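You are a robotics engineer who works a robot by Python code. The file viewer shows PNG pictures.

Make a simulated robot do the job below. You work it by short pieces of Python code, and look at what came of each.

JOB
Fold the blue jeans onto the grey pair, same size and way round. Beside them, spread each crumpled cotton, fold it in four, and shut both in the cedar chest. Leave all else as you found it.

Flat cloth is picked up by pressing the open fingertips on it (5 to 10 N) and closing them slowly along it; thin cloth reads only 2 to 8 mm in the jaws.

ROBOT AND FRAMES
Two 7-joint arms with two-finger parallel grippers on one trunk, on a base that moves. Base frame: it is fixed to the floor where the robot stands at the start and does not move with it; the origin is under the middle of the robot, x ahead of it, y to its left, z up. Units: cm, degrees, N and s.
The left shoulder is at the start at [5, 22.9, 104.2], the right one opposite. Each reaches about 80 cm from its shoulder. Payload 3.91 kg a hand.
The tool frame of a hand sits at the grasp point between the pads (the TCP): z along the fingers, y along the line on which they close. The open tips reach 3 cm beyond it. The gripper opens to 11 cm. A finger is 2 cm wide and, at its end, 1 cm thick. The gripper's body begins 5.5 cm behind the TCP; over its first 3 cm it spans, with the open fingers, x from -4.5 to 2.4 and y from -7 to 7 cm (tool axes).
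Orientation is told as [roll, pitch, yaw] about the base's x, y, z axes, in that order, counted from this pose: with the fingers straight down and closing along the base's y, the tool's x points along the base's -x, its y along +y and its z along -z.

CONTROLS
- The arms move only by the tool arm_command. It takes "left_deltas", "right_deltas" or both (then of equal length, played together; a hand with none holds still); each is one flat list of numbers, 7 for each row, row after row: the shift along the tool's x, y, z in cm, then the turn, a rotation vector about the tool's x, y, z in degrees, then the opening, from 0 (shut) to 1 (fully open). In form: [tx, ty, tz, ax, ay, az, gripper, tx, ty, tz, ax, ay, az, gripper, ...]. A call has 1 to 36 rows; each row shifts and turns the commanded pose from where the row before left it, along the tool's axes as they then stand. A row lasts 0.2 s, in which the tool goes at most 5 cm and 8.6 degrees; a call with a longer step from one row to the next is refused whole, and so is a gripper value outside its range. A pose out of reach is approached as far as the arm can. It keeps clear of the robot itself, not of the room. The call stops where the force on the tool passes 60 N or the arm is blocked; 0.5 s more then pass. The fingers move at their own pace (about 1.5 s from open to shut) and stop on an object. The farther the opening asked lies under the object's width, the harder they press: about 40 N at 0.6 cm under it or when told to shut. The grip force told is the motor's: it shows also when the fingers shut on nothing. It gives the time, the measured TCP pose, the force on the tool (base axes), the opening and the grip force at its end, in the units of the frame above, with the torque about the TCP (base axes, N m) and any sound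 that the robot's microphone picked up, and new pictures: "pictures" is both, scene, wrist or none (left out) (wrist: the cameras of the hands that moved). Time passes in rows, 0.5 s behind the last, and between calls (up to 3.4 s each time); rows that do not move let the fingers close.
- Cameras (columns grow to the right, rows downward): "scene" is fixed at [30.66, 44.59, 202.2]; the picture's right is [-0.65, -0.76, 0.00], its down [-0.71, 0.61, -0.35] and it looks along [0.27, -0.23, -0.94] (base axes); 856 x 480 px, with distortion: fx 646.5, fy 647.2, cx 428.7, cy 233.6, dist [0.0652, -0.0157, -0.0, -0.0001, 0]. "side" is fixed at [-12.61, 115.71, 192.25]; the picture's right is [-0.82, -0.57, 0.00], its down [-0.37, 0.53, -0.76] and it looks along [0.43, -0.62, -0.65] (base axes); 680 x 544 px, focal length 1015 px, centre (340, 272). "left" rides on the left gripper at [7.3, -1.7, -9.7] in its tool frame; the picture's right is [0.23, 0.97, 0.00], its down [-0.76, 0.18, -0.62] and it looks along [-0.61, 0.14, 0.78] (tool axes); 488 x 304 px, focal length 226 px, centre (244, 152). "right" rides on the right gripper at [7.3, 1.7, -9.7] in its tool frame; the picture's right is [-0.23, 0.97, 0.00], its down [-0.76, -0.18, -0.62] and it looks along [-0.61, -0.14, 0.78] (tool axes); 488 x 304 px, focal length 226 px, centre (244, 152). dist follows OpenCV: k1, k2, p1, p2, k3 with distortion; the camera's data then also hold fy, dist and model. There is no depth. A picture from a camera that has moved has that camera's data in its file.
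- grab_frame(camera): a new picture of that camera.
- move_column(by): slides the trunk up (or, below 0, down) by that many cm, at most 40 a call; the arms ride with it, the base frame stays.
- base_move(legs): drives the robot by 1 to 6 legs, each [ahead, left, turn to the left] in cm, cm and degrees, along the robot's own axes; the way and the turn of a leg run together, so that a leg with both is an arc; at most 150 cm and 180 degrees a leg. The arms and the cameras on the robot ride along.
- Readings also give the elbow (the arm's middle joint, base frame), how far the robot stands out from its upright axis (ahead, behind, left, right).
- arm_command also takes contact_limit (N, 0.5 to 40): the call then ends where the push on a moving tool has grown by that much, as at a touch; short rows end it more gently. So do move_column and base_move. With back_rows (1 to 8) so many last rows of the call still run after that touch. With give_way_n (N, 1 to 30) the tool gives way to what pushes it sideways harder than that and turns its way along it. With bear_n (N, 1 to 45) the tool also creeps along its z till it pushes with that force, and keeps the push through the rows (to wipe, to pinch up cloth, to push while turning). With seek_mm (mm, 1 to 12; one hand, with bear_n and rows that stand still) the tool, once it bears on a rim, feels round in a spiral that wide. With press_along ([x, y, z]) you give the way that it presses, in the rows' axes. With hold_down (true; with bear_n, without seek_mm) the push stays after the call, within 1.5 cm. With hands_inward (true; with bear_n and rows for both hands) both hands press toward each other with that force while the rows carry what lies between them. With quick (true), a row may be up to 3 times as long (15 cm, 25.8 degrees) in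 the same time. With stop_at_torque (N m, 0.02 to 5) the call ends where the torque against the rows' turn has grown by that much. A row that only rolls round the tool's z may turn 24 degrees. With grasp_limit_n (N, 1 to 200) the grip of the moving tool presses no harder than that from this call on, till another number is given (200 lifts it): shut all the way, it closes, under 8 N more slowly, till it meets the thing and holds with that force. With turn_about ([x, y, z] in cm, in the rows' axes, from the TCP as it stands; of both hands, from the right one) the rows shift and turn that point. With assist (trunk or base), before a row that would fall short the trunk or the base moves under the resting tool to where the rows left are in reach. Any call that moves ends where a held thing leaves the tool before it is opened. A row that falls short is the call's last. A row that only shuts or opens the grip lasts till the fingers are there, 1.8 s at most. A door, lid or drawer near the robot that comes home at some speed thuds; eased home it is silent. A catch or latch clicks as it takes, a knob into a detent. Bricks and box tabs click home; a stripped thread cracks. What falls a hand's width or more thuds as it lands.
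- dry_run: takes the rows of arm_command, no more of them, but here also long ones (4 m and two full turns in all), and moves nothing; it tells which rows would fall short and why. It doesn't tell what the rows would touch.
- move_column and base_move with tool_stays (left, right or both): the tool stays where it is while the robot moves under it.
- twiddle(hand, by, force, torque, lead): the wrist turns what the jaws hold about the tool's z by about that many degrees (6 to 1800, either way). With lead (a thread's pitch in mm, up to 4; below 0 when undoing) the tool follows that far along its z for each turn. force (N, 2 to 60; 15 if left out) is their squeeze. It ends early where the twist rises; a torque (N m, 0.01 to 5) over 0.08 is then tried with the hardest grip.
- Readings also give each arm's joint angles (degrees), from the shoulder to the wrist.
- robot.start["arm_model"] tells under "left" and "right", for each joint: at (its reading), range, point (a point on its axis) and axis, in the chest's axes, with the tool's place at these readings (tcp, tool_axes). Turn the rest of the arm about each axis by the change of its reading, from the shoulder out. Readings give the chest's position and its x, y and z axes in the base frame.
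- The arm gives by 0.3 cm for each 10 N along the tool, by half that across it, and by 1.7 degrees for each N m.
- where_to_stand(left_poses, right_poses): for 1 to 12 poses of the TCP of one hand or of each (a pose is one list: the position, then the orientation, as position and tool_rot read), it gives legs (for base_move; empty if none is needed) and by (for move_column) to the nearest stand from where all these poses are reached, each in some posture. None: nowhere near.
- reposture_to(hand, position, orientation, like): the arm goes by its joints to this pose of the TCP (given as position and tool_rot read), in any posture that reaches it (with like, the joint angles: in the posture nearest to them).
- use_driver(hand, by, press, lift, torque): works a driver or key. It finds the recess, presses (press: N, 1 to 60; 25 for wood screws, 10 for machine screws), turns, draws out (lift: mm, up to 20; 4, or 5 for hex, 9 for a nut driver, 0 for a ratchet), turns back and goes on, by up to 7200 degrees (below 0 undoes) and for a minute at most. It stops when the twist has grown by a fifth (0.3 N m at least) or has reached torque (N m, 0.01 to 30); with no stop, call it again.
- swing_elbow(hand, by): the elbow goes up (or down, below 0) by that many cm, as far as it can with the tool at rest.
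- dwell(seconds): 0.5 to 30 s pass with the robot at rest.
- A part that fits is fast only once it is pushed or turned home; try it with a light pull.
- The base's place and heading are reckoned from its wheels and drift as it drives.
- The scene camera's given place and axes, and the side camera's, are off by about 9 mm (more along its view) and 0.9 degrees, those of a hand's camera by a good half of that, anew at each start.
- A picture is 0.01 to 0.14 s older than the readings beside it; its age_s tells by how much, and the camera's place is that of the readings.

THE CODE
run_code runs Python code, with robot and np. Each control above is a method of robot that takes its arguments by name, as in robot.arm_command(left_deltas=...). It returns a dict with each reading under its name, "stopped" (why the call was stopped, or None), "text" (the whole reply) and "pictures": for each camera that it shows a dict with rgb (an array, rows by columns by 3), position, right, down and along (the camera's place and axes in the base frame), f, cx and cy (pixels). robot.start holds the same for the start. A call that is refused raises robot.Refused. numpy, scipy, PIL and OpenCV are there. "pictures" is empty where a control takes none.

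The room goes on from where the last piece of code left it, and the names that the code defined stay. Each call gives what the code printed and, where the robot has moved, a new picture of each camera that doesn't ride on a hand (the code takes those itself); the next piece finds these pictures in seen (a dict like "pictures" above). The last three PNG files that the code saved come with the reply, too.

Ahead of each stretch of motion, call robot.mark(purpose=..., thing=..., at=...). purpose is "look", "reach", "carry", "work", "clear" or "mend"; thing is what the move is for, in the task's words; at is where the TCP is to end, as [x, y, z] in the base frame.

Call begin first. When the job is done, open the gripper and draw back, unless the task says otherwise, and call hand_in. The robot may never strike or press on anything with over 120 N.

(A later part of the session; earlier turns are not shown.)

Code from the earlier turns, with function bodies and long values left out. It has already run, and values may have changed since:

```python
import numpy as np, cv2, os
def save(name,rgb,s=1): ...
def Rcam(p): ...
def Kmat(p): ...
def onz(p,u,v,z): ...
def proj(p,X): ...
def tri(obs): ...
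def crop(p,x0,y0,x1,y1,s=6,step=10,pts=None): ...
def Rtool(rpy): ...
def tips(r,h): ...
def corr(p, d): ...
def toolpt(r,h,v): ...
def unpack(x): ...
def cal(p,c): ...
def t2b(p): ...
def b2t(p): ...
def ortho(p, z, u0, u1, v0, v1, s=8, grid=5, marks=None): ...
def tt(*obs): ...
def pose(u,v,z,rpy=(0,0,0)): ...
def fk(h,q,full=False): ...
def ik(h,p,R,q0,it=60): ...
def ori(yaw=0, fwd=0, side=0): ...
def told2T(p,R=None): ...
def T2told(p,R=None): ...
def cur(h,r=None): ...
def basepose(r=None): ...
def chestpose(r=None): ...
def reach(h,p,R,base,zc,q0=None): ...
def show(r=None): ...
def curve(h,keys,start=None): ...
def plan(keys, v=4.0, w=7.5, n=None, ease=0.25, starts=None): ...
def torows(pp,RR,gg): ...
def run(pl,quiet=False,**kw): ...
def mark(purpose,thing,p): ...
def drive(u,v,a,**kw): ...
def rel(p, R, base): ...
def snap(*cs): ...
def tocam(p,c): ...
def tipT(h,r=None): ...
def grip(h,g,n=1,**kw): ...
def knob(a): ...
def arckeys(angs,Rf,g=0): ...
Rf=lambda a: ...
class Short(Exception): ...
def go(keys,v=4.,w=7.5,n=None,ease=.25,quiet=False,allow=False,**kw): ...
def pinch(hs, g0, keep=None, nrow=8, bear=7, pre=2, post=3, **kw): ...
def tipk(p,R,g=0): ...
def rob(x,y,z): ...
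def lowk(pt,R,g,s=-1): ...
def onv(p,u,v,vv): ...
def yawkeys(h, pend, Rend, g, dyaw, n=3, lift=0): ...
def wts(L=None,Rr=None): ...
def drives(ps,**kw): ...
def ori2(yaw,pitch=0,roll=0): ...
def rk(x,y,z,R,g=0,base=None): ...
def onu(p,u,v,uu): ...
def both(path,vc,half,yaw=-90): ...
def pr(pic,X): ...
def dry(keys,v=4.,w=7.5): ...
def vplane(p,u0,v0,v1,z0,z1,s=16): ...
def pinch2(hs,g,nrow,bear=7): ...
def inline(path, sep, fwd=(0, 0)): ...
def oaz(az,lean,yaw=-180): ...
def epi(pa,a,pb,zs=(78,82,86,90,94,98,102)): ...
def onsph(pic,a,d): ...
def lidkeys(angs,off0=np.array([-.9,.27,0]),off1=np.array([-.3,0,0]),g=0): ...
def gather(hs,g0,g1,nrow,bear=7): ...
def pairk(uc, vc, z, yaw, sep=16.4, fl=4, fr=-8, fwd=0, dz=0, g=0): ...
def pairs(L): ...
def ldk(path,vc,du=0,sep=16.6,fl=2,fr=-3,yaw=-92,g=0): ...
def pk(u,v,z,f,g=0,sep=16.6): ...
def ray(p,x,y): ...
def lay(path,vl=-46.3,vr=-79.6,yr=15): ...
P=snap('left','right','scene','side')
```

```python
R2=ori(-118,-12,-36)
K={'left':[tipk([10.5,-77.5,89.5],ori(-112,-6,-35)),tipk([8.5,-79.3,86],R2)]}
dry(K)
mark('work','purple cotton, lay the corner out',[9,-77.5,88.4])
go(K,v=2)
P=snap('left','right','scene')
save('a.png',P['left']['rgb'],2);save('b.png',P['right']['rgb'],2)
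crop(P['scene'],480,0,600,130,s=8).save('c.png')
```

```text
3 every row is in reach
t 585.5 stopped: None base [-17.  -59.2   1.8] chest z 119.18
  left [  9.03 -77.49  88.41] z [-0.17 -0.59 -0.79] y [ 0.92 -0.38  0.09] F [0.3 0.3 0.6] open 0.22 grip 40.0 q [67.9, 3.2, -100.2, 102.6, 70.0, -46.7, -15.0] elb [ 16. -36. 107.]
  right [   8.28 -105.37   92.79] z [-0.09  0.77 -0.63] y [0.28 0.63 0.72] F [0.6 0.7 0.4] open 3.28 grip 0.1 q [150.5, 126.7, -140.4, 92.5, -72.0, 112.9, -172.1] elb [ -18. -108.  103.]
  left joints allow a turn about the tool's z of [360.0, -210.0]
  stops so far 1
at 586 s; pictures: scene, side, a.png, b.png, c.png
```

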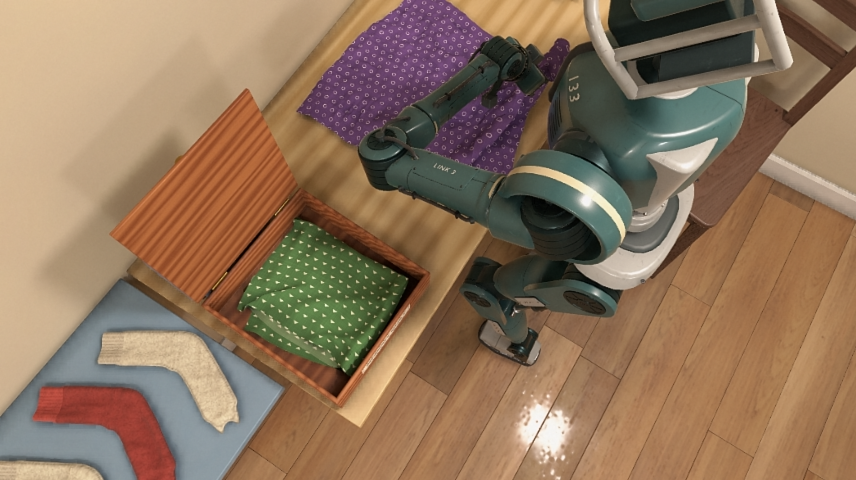

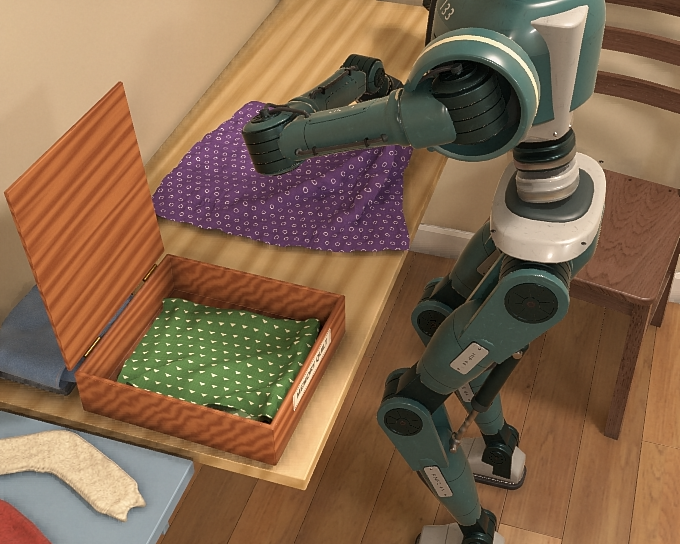

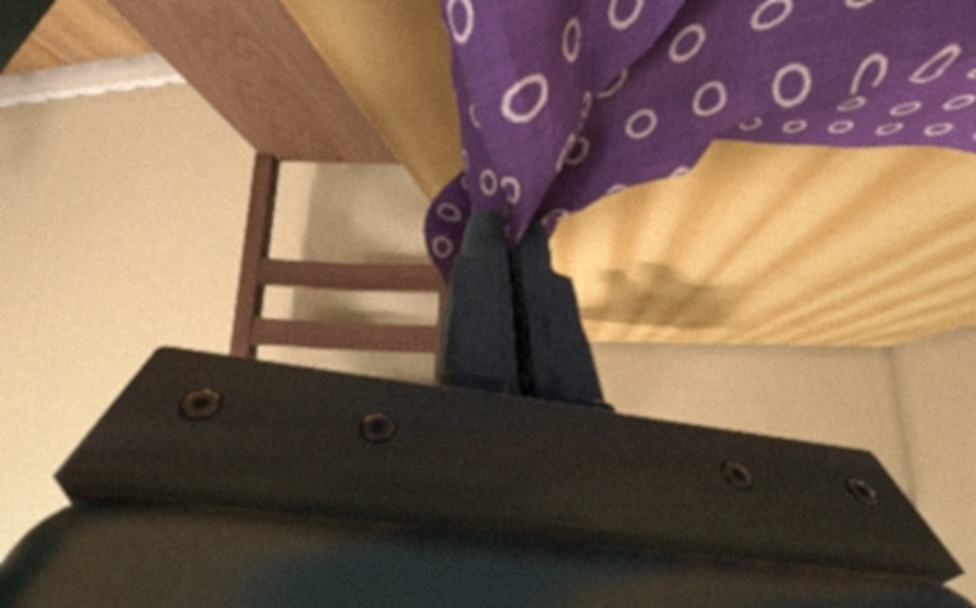

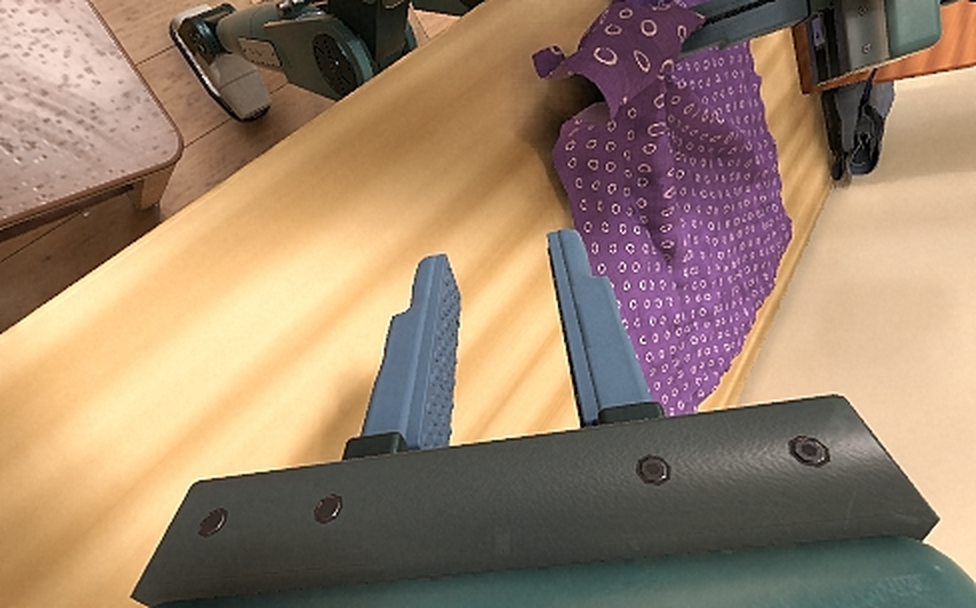

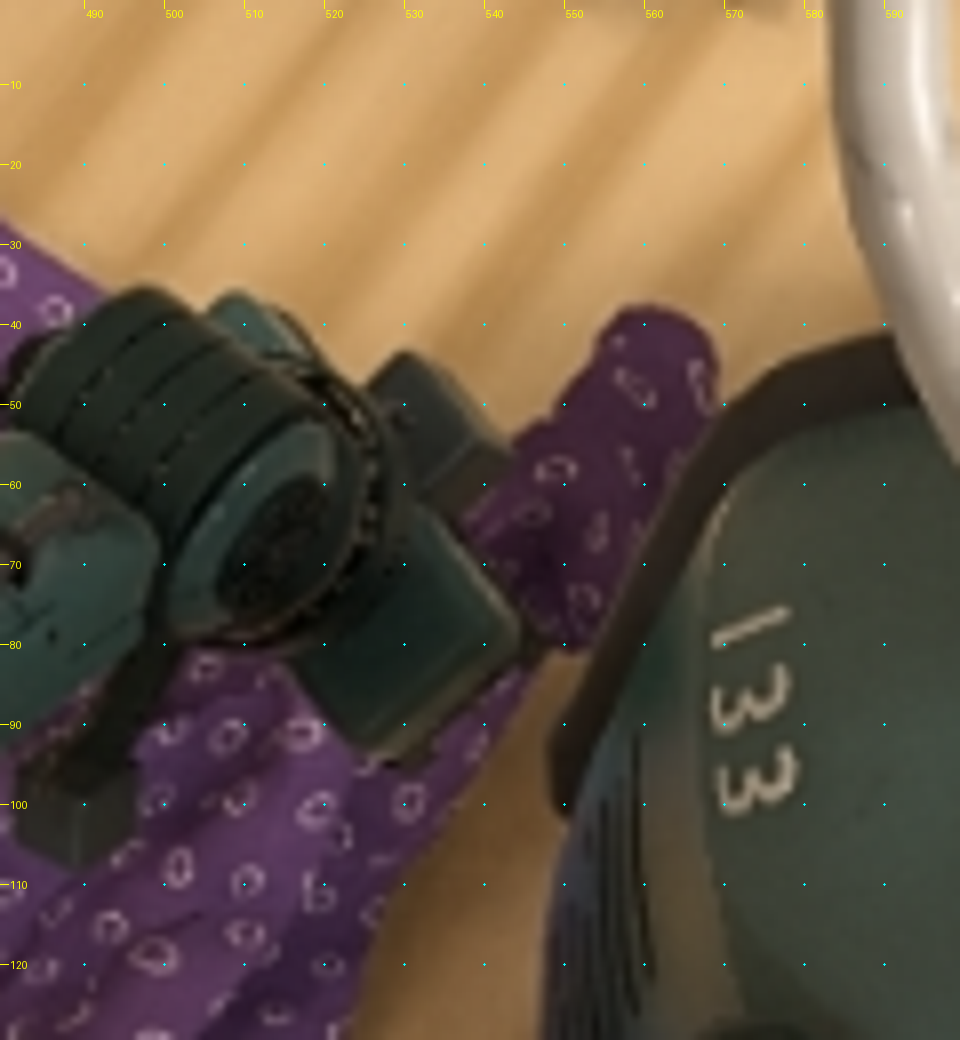

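```python
P=snap('left','right','scene','side')
crop(P['right'],250,0,370,100,s=9).save('a.png')
ortho(P['scene'],78,-5,58,-100,-35,s=12).save('b.png')
ortho(P['side'],78,-5,58,-100,-35,s=12).save('c.png')
for a in [(560,38),(568,46),(563,58),(550,80)]:
    for b in [(266,29),(272,39),(306,58),(290,37),(345,10)]:
        X,e=tt((P['scene'],*a),(P['right'],*b))
        print(a,b,X,np.round(e,1))
```

```text
(560, 38) (266, 29) [  6.3 -89.9  84.8] [1.9 1.9]
(560, 38) (272, 39) [  6.9 -89.9  84.9] [1.3 1.3]
(560, 38) (306, 58) [  8.5 -88.8  86.8] [0.6 0.6]
(560, 38) (290, 37) [  7.2 -88.9  86.2] [0.8 0.8]
(560, 38) (345, 10) [  6.9 -85.5  90.7] [0.2 0.2]
(568, 46) (266, 29) [  5.2 -89.6  84.3] [0.7 0.7]
(568, 46) (272, 39) [  5.8 -89.6  84.4] [0.1 0.1]
(568, 46) (306, 58) [  7.3 -88.6  86.5] [1.8 1.8]
(568, 46) (290, 37) [  6.  -88.6  85.8] [0.4 0.4]
(568, 46) (345, 10) [  5.8 -85.2  90.4] [1. 1.]
(563, 58) (266, 29) [  5.2 -87.6  82.6] [0.4 0.4]
(563, 58) (272, 39) [  5.8 -87.6  82.7] [0.3 0.3]
(563, 58) (306, 58) [  7.5 -86.6  85. ] [2.3 2.3]
(563, 58) (290, 37) [  6.1 -86.6  84.3] [0.8 0.8]
(563, 58) (345, 10) [  5.9 -83.   89.3] [1.4 1.4]
(550, 80) (266, 29) [  5.6 -83.6  79.1] [0.2 0.2]
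(550, 80) (272, 39) [  6.3 -83.6  79.3] [0.5 0.5]
(550, 80) (306, 58) [  8.3 -82.5  82.1] [2.9 2.9]
(550, 80) (290, 37) [  6.7 -82.4  81.2] [1.1 1.1]
(550, 80) (345, 10) [  6.4 -78.5  87.2] [1.8 1.8]
at 586 s; pictures: a.png, b.png, c.png
```

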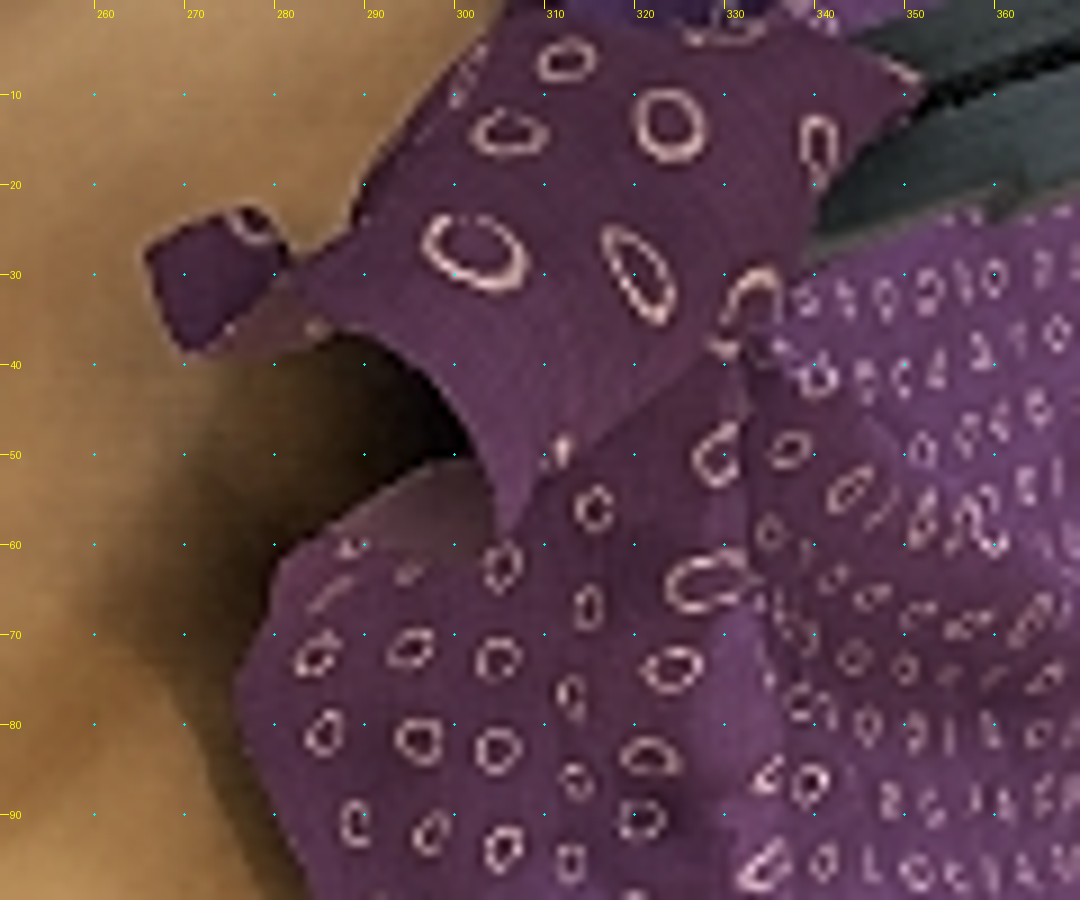

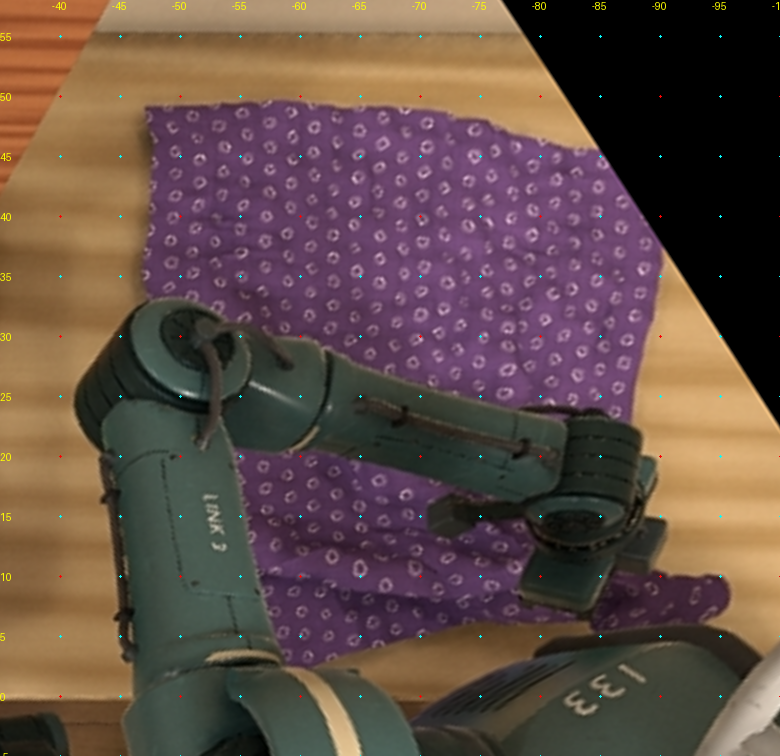

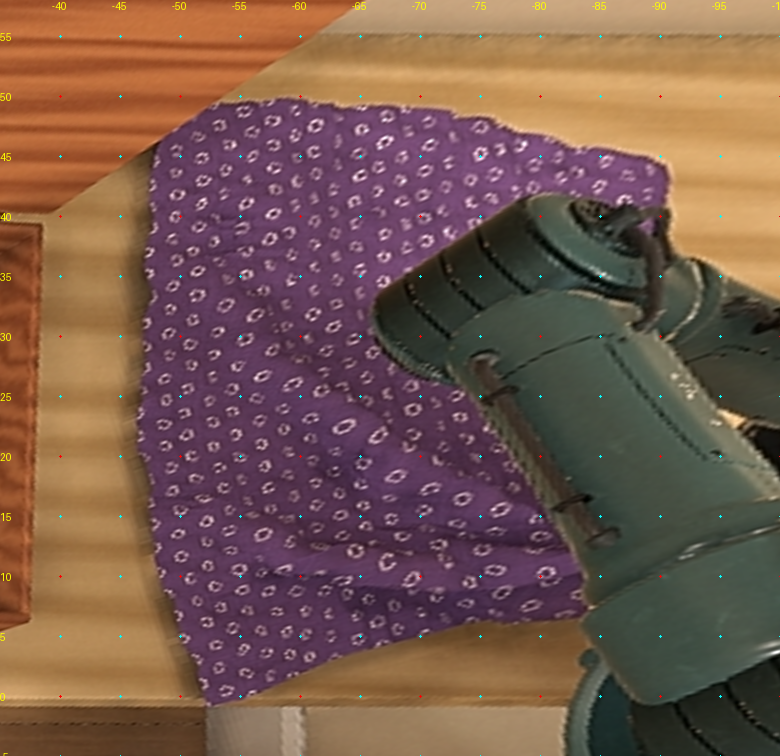

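```python
p1,R1=np.array([12.45,-73.3,93.59]),ori(-105,0,-32)
p2,R2c=cur('left')
cam=b2t(np.array(P['right']['position']))
def rayT(pic,x,y):
    X=b2t(onz(pic,x,y,70.));c=b2t(np.array(pic['position']));d=X-c;return c,d/np.linalg.norm(d)
def two(a,b):
    c1,d1=rayT(P['right'],*a);c2,d2=rayT(P['right'],*b)
    M=R2c@R1.T;c1=M@(c1-p1)+p2;d1=M@d1
    A=np.stack([d1,-d2],1);t=np.linalg.lstsq(A,c2-c1,rcond=None)[0]
    X1,X2=c1+t[0]*d1,c2+t[1]*d2
    return ((X1+X2)/2).round(1),round(float(np.linalg.norm(X1-X2)),2)
print(cam)
for a,b in [((324,43),(265,28)),((330,54),(272,39)),((335,38),(277,24)),((372,66),(306,58)),((392,23),(324,13)),((390,41),(320,30)),((374,48),(302,27)),((374,30),(306,14)),((376,16),(312,6)),((412,11),(352,10))]:
    print(a,b,two(a,b))
for px in [(265,28),(272,39),(277,24),(281,29)]:
    print(px,[b2t(onz(P['right'],*px,z)).round(1) for z in (78,80,82,84)])
```

```text
[   1.66589958 -110.98507008  102.44985654]
(324, 43) (265, 28) (array([  4.9, -85.7,  80.9]), 0.1)
(330, 54) (272, 39) (array([  6.4, -86.2,  81.4]), 0.18)
(335, 38) (277, 24) (array([  5.2, -84.7,  82. ]), 0.04)
(372, 66) (306, 58) (array([  9.9, -86.3,  85.5]), 0.42)
(392, 23) (324, 13) (array([  6.4, -84.3,  88.2]), 0.43)
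(390, 41) (320, 30) (array([  7.5, -86. ,  88.2]), 0.52)
(374, 48) (302, 27) (array([  5.8, -89.2,  88.3]), 0.36)
(374, 30) (306, 14) (array([  5.4, -86.4,  87.4]), 0.37)
(376, 16) (312, 6) (array([  5.3, -83.3,  86.5]), 0.34)
(412, 11) (352, 10) (array([  8.5, -78.6,  88.2]), 0.18)
(265, 28) [array([  5.3, -82.4,  78. ]), array([  5. , -84.8,  80. ]), array([  4.7, -87.1,  82. ]), array([  4.4, -89.4,  84. ])]
(272, 39) [array([  7.2, -82. ,  78. ]), array([  6.7, -84.4,  80. ]), array([  6.3, -86.8,  82. ]), array([  5.8, -89.1,  84. ])]
(277, 24) [array([  5.9, -79.6,  78. ]), array([  5.6, -82.2,  80. ]), array([  5.2, -84.7,  82. ]), array([  4.9, -87.3,  84. ])]
(281, 29) [array([  6.9, -79.2,  78. ]), array([  6.4, -81.8,  80. ]), array([  6. , -84.4,  82. ]), array([  5.6, -87. ,  84. ])]
at 586 s; pictures: none, as the robot has not moved
```

```python
K={'left':[tipk([8.0,-79.6,83],ori(-118,-14,-47)),tipk([8.0,-79.4,80.8],ori(-118,-14,-47)),tipk([9.3,-76.4,80.4],ori(-118,-12,-42))]}
dry(K)
mark('work','purple cotton, lay the corner out',[9.7,-74.4,82.6])
go(K,v=1.5,w=4)
P=snap('left','right','scene')
crop(P['right'],220,0,380,120,s=7).save('a.png')
save('b.png',P['left']['rgb'],2)
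crop(P['scene'],480,0,600,130,s=8).save('c.png')
```

```text
4 every row is in reach
t 588.6 stopped: None base [-17.  -59.2   1.8] chest z 119.18
  left [  9.84 -74.41  82.52] z [-0.16 -0.67 -0.72] y [ 0.93 -0.35  0.12] F [ 0.2 -0.2  0.6] open 0.22 grip 39.7 q [60.5, 11.0, -104.1, 100.8, 66.3, -35.0, -23.2] elb [ 14. -31. 104.]
  right [   8.28 -105.38   92.79] z [-0.09  0.77 -0.63] y [0.28 0.63 0.72] F [0.6 0.5 0.4] open 3.28 grip 0.1 q [150.5, 126.7, -140.4, 92.5, -72.0, 112.9, -172.1] elb [ -18. -108.  103.]
  left joints allow a turn about the tool's z of [320.0, -230.0]
  stops so far 1
at 589 s; pictures: scene, side, a.png, b.png, c.png
```

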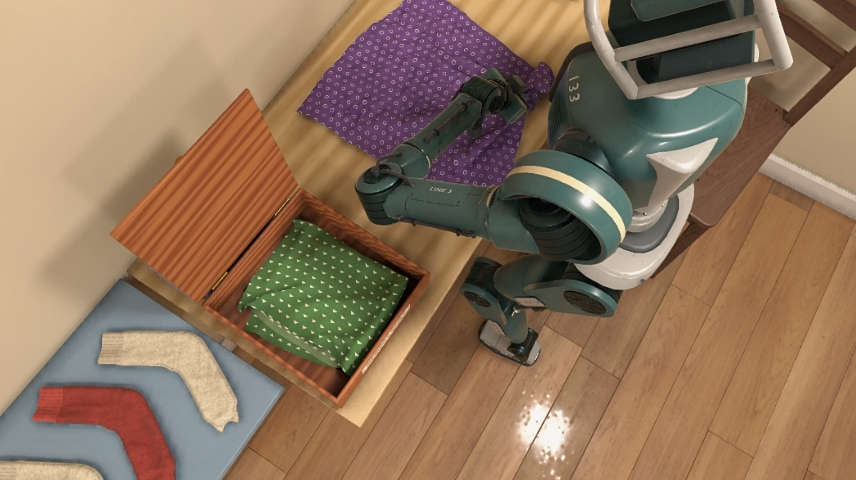

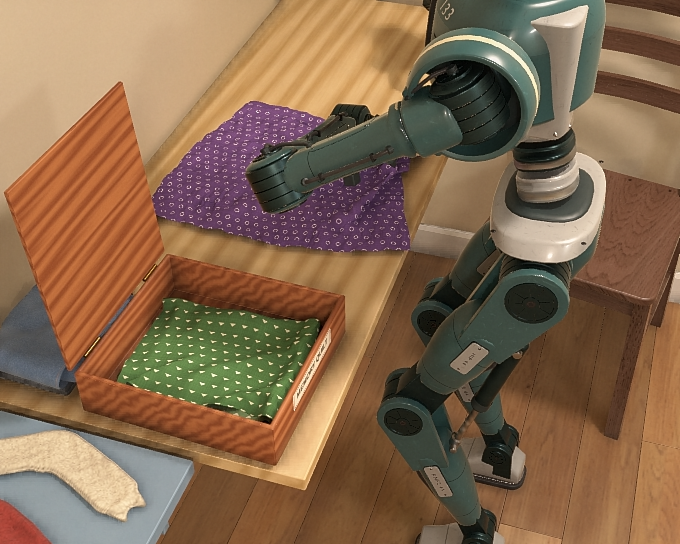

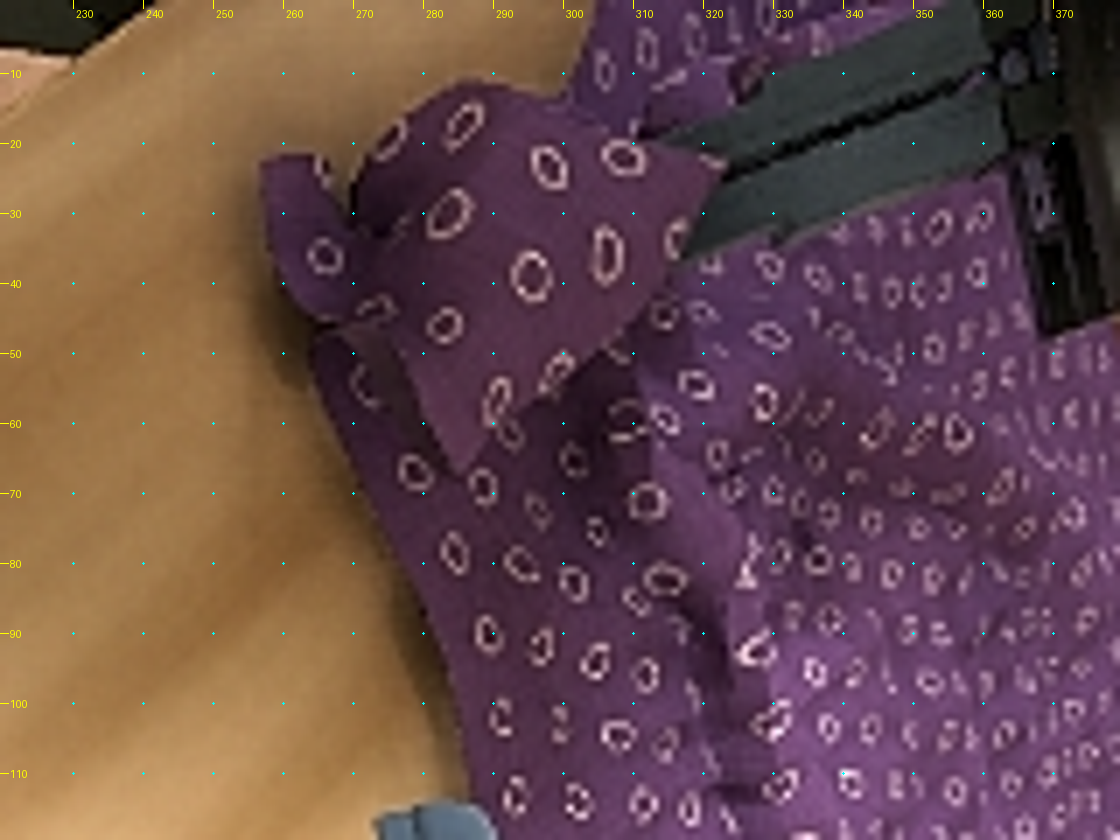

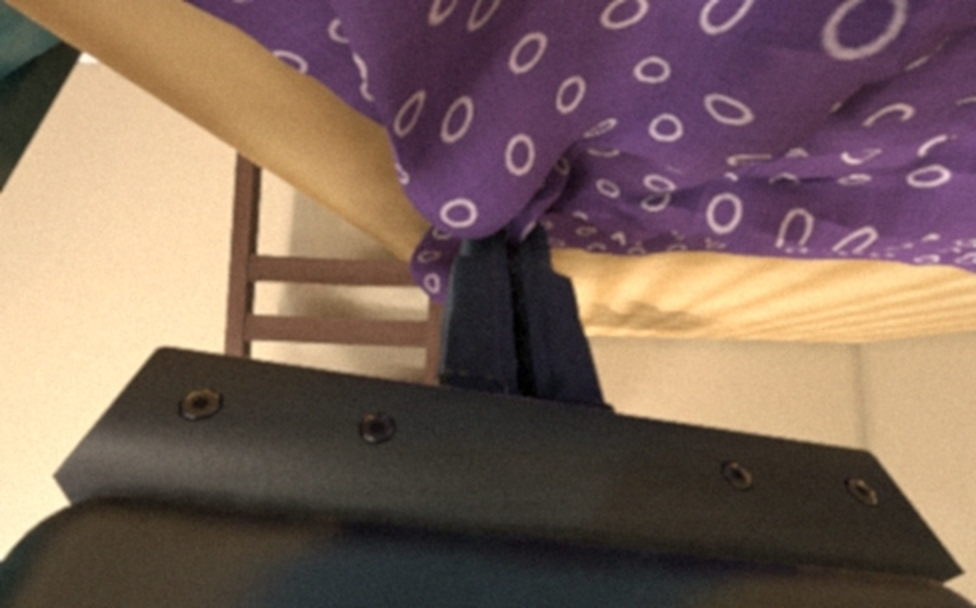

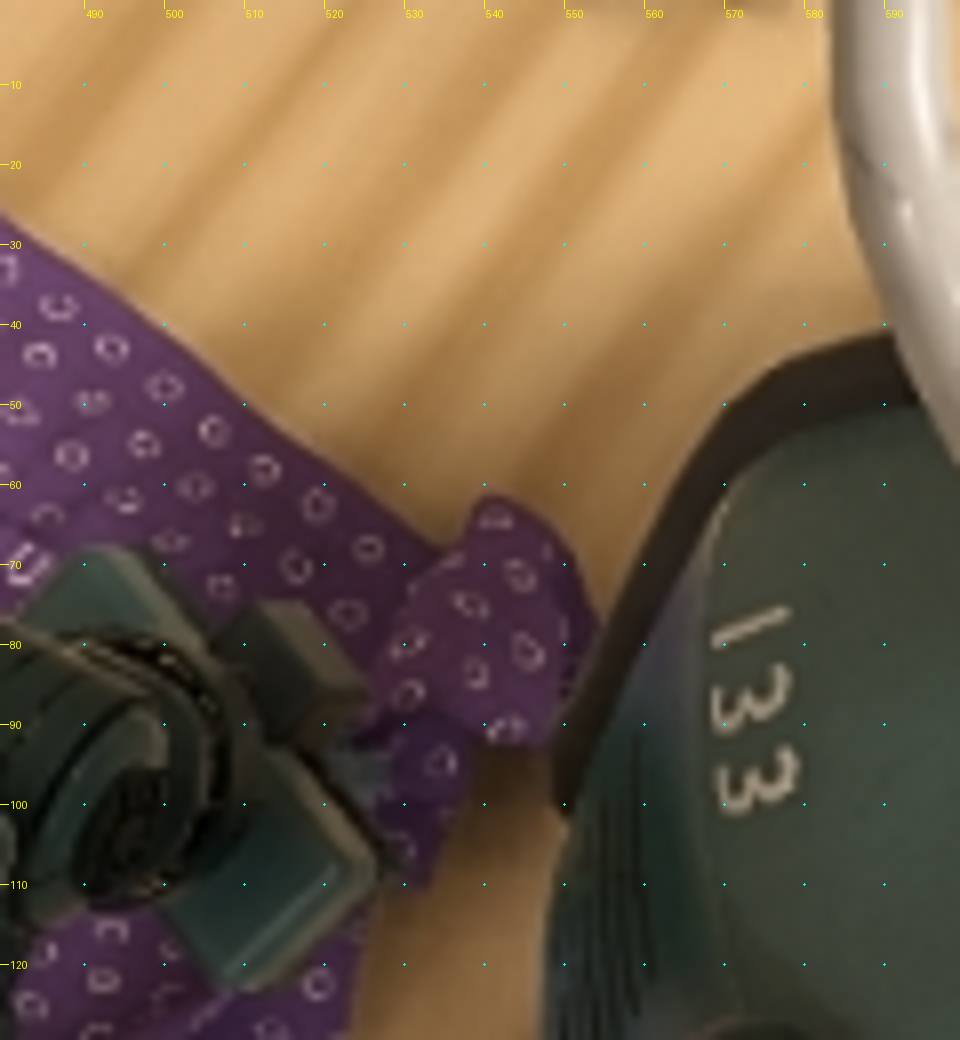

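```python
for px in [(257,22),(258,37),(264,45),(285,67)]:
    print(px,[b2t(onz(P['right'],*px,z)).round(1) for z in (78,80,82,84)])
K={'left':[tipk([10.8,-75,80.0],ori(-118,-9,-33)),tipk([11.3,-74.6,79.4],ori(-116,-6,-24))]}
dry(K)
go(K,v=1.5,w=5)
P=snap('left','right','scene')
crop(P['right'],220,0,380,120,s=7).save('a.png')
save('b.png',P['left']['rgb'],2)
crop(P['scene'],480,0,600,130,s=8).save('c.png')
```

```text
(257, 22) [array([  4. , -83.4,  78. ]), array([  3.8, -85.7,  80. ]), array([  3.6, -87.9,  82. ]), array([  3.4, -90.2,  84. ])]
(258, 37) [array([  5.7, -84.5,  78. ]), array([  5.3, -86.7,  80. ]), array([  5. , -88.9,  82. ]), array([  4.7, -91. ,  84. ])]
(264, 45) [array([  7.1, -84.1,  78. ]), array([  6.6, -86.3,  80. ]), array([  6.2, -88.5,  82. ]), array([  5.7, -90.7,  84. ])]
(285, 67) [array([ 11.8, -81.9,  78. ]), array([ 11. , -84.3,  80. ]), array([ 10.2, -86.7,  82. ]), array([  9.3, -89.1,  84. ])]
4 every row is in reach
t 590.1 stopped: None base [-17.  -59.2   1.8] chest z 119.25
  left [ 11.58 -73.42  82.22] z [-0.1  -0.41 -0.91] y [ 0.91 -0.41  0.09] F [-0.1  0.1  0.6] open 0.22 grip 39.8 q [68.8, 2.9, -106.9, 97.4, 68.3, -51.4, -17.3] elb [ 16. -36. 107.]
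  right [   8.28 -105.38   92.79] z [-0.09  0.77 -0.63] y [0.28 0.63 0.72] F [0.5 0.4 0.5] open 3.28 grip 0.1 q [150.6, 126.7, -140.4, 92.5, -72.1, 112.9, -172.2] elb [ -18. -108.  103.]
  left joints allow a turn about the tool's z of [160.0, -220.0]
  stops so far 1
at 590 s; pictures: scene, side, a.png, b.png, c.png
```

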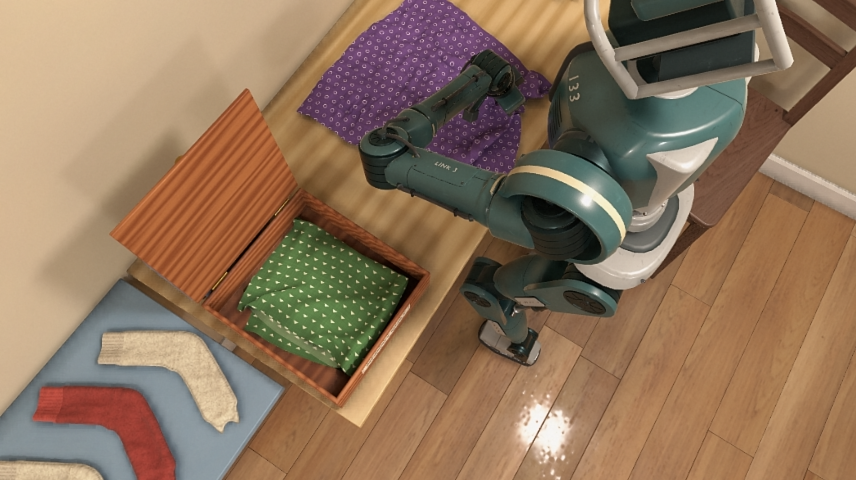

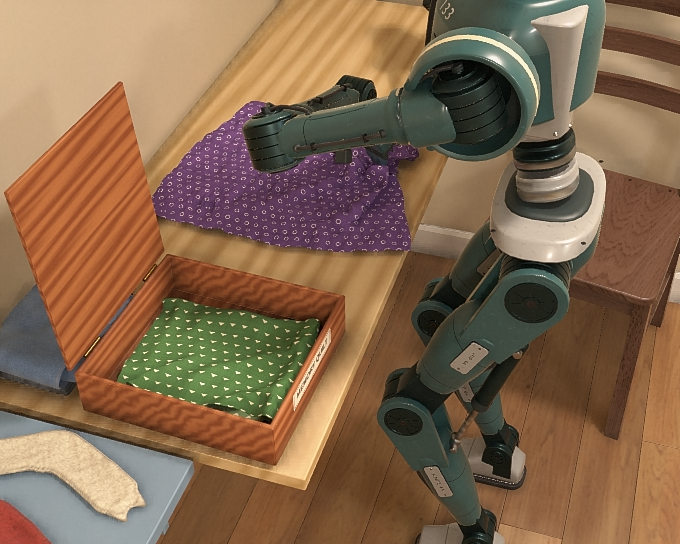

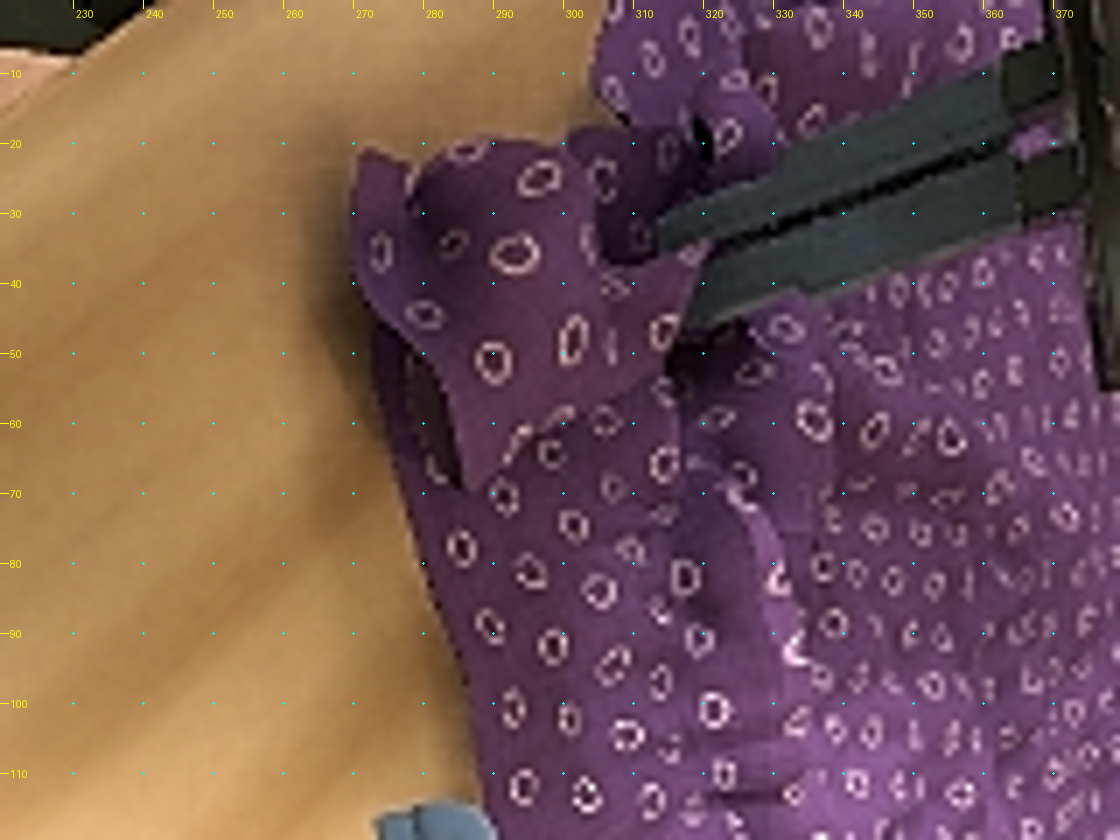

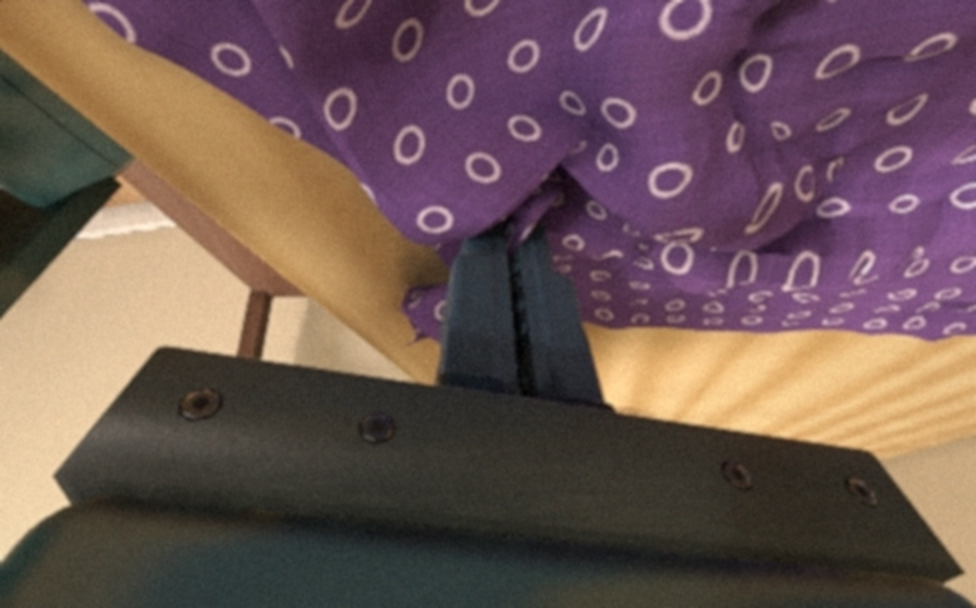

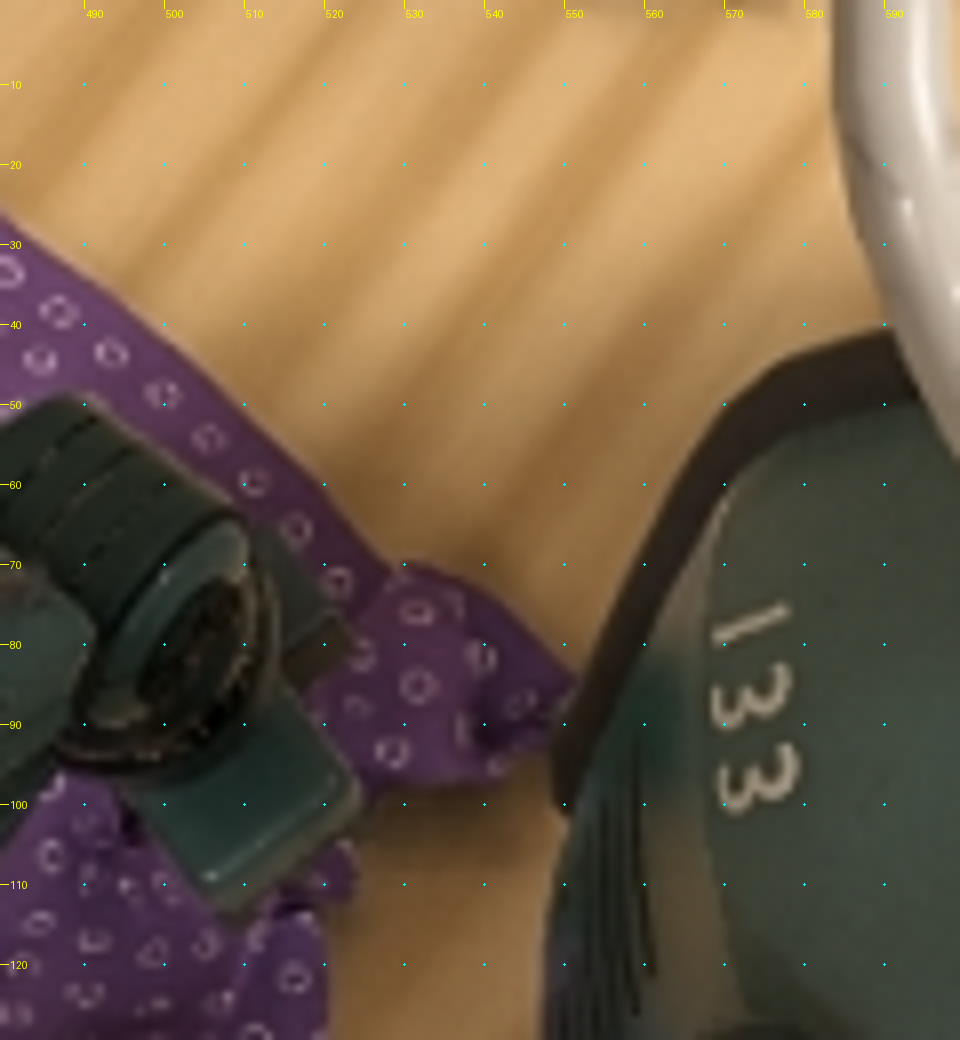

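```python
print(tt((P['right'],271,21),(P['left'],207,171)))
mark('clear','purple cotton',[10,-72,90])
grip('left',.4,1)
P=snap('left','right')
crop(P['right'],220,0,380,120,s=7).save('a.png')
Rl=ori(-95,-10,0);Rr=ori(-25,-12,12)
K={'left':[tipk([11.6,-72.5,84.5],ori(-114,-6,-22),.4),tipk([9,-64,87],ori(-104,-8,-12),.2),tipk([5,-55,85],Rl,0)],
   'right':[tipk([8,-102,90.5],ori(-11,-8,47),.25),tipk([7,-95,88],ori(-18,-10,30),.1),tipk([6,-87,85.5],Rr,0)]}
dry(K)
```

```text
(array([  5.1, -82.5,  79.4]), [0.24, 0.24])
t 591.1 stopped: None base [-17.  -59.2   1.8] chest z 119.25
  left [ 11.59 -73.38  82.21] z [-0.1  -0.41 -0.91] y [ 0.91 -0.41  0.09] F [0.1 0.1 0.5] open 4.4 grip 0.0 q [68.8, 3.0, -106.9, 97.4, 68.2, -51.4, -17.3] elb [ 16. -36. 108.]
  right [   8.28 -105.37   92.79] z [-0.09  0.77 -0.63] y [0.28 0.63 0.72] F [0.4 0.4 0.5] open 3.28 grip 0.1 q [150.6, 126.7, -140.4, 92.5, -72.1, 112.9, -172.2] elb [ -18. -108.  103.]
  left_mean force [0.08, 0.21, 0.45]
  right_mean force [0.32, 0.59, 0.45]
  left joints allow a turn about the tool's z of [160.0, -220.0]
  stops so far 1
9 every row is in reach
at 591 s; pictures: scene, side, a.png
```

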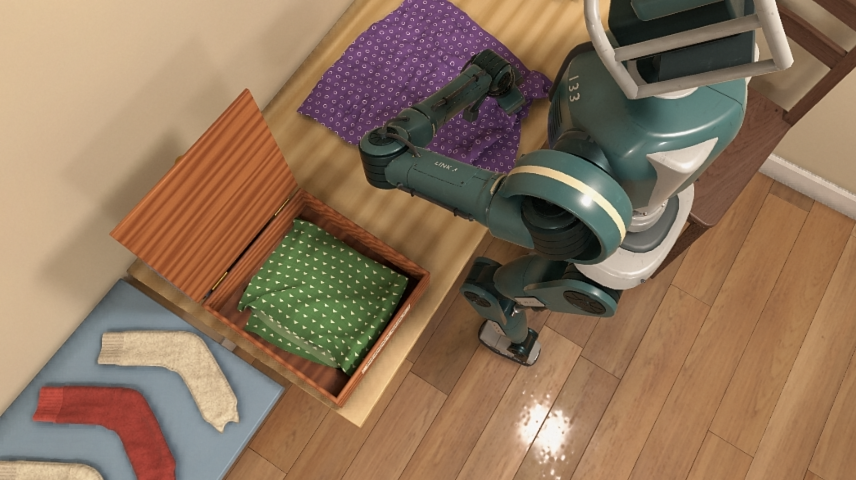

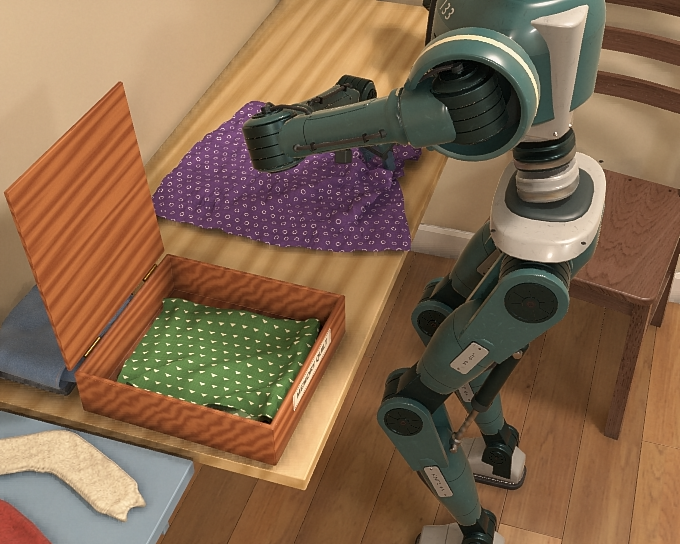

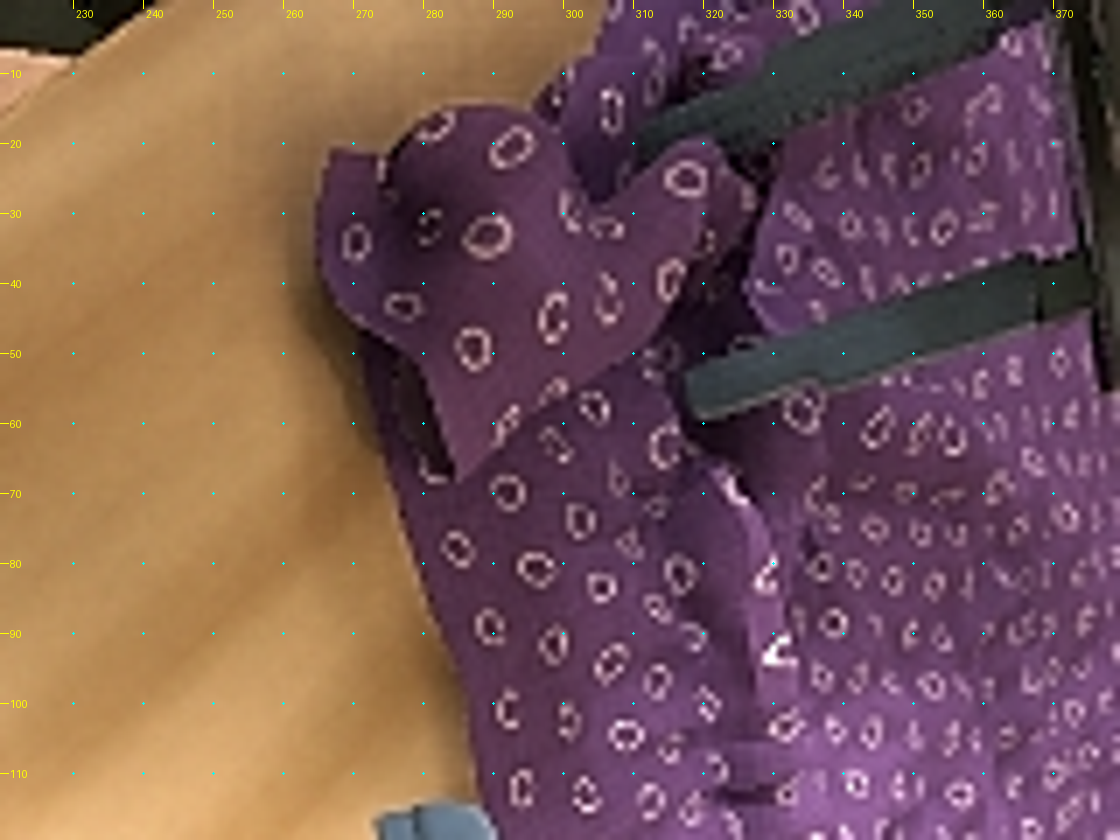

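```python
mark('reach','purple cotton, near corners',[6.6,-87.6,88.4])
go(K,v=4)
P=snap('left','right','scene','side')
ortho(P['right'],78.5,-4,24,-96,-68,s=26).save('a.png')
ortho(P['left'],78,-4,24,-70,-42,s=26).save('b.png')
ortho(P['side'],78,-5,58,-100,-35,s=12).save('c.png')
```

```text
t 594.1 stopped: None base [-17.  -59.2   1.8] chest z 119.05
  left [  5.43 -55.16  87.94] z [-0.18 -0.   -0.98] y [ 0.98 -0.08 -0.18] F [0.  0.1 0.4] open 0.0 grip 27.9 q [80.7, 21.6, -109.2, 127.8, 78.8, -74.9, 11.2] elb [ 16. -26. 114.]
  right [  6.57 -87.64  88.38] z [-0.2   0.21 -0.96] y [0.45 0.89 0.1 ] F [0.7 0.4 0.1] open 0.0 grip 31.3 q [110.6, 85.0, -142.5, 136.4, -95.1, 64.2, -104.4] elb [  -6. -113.  119.]
  left joints allow a turn about the tool's z of [180.0, -170.0]
  right joints allow a turn about the tool's z of [270.0, -60.0]
  stops so far 1
at 594 s; pictures: scene, side, a.png, b.png, c.png
```

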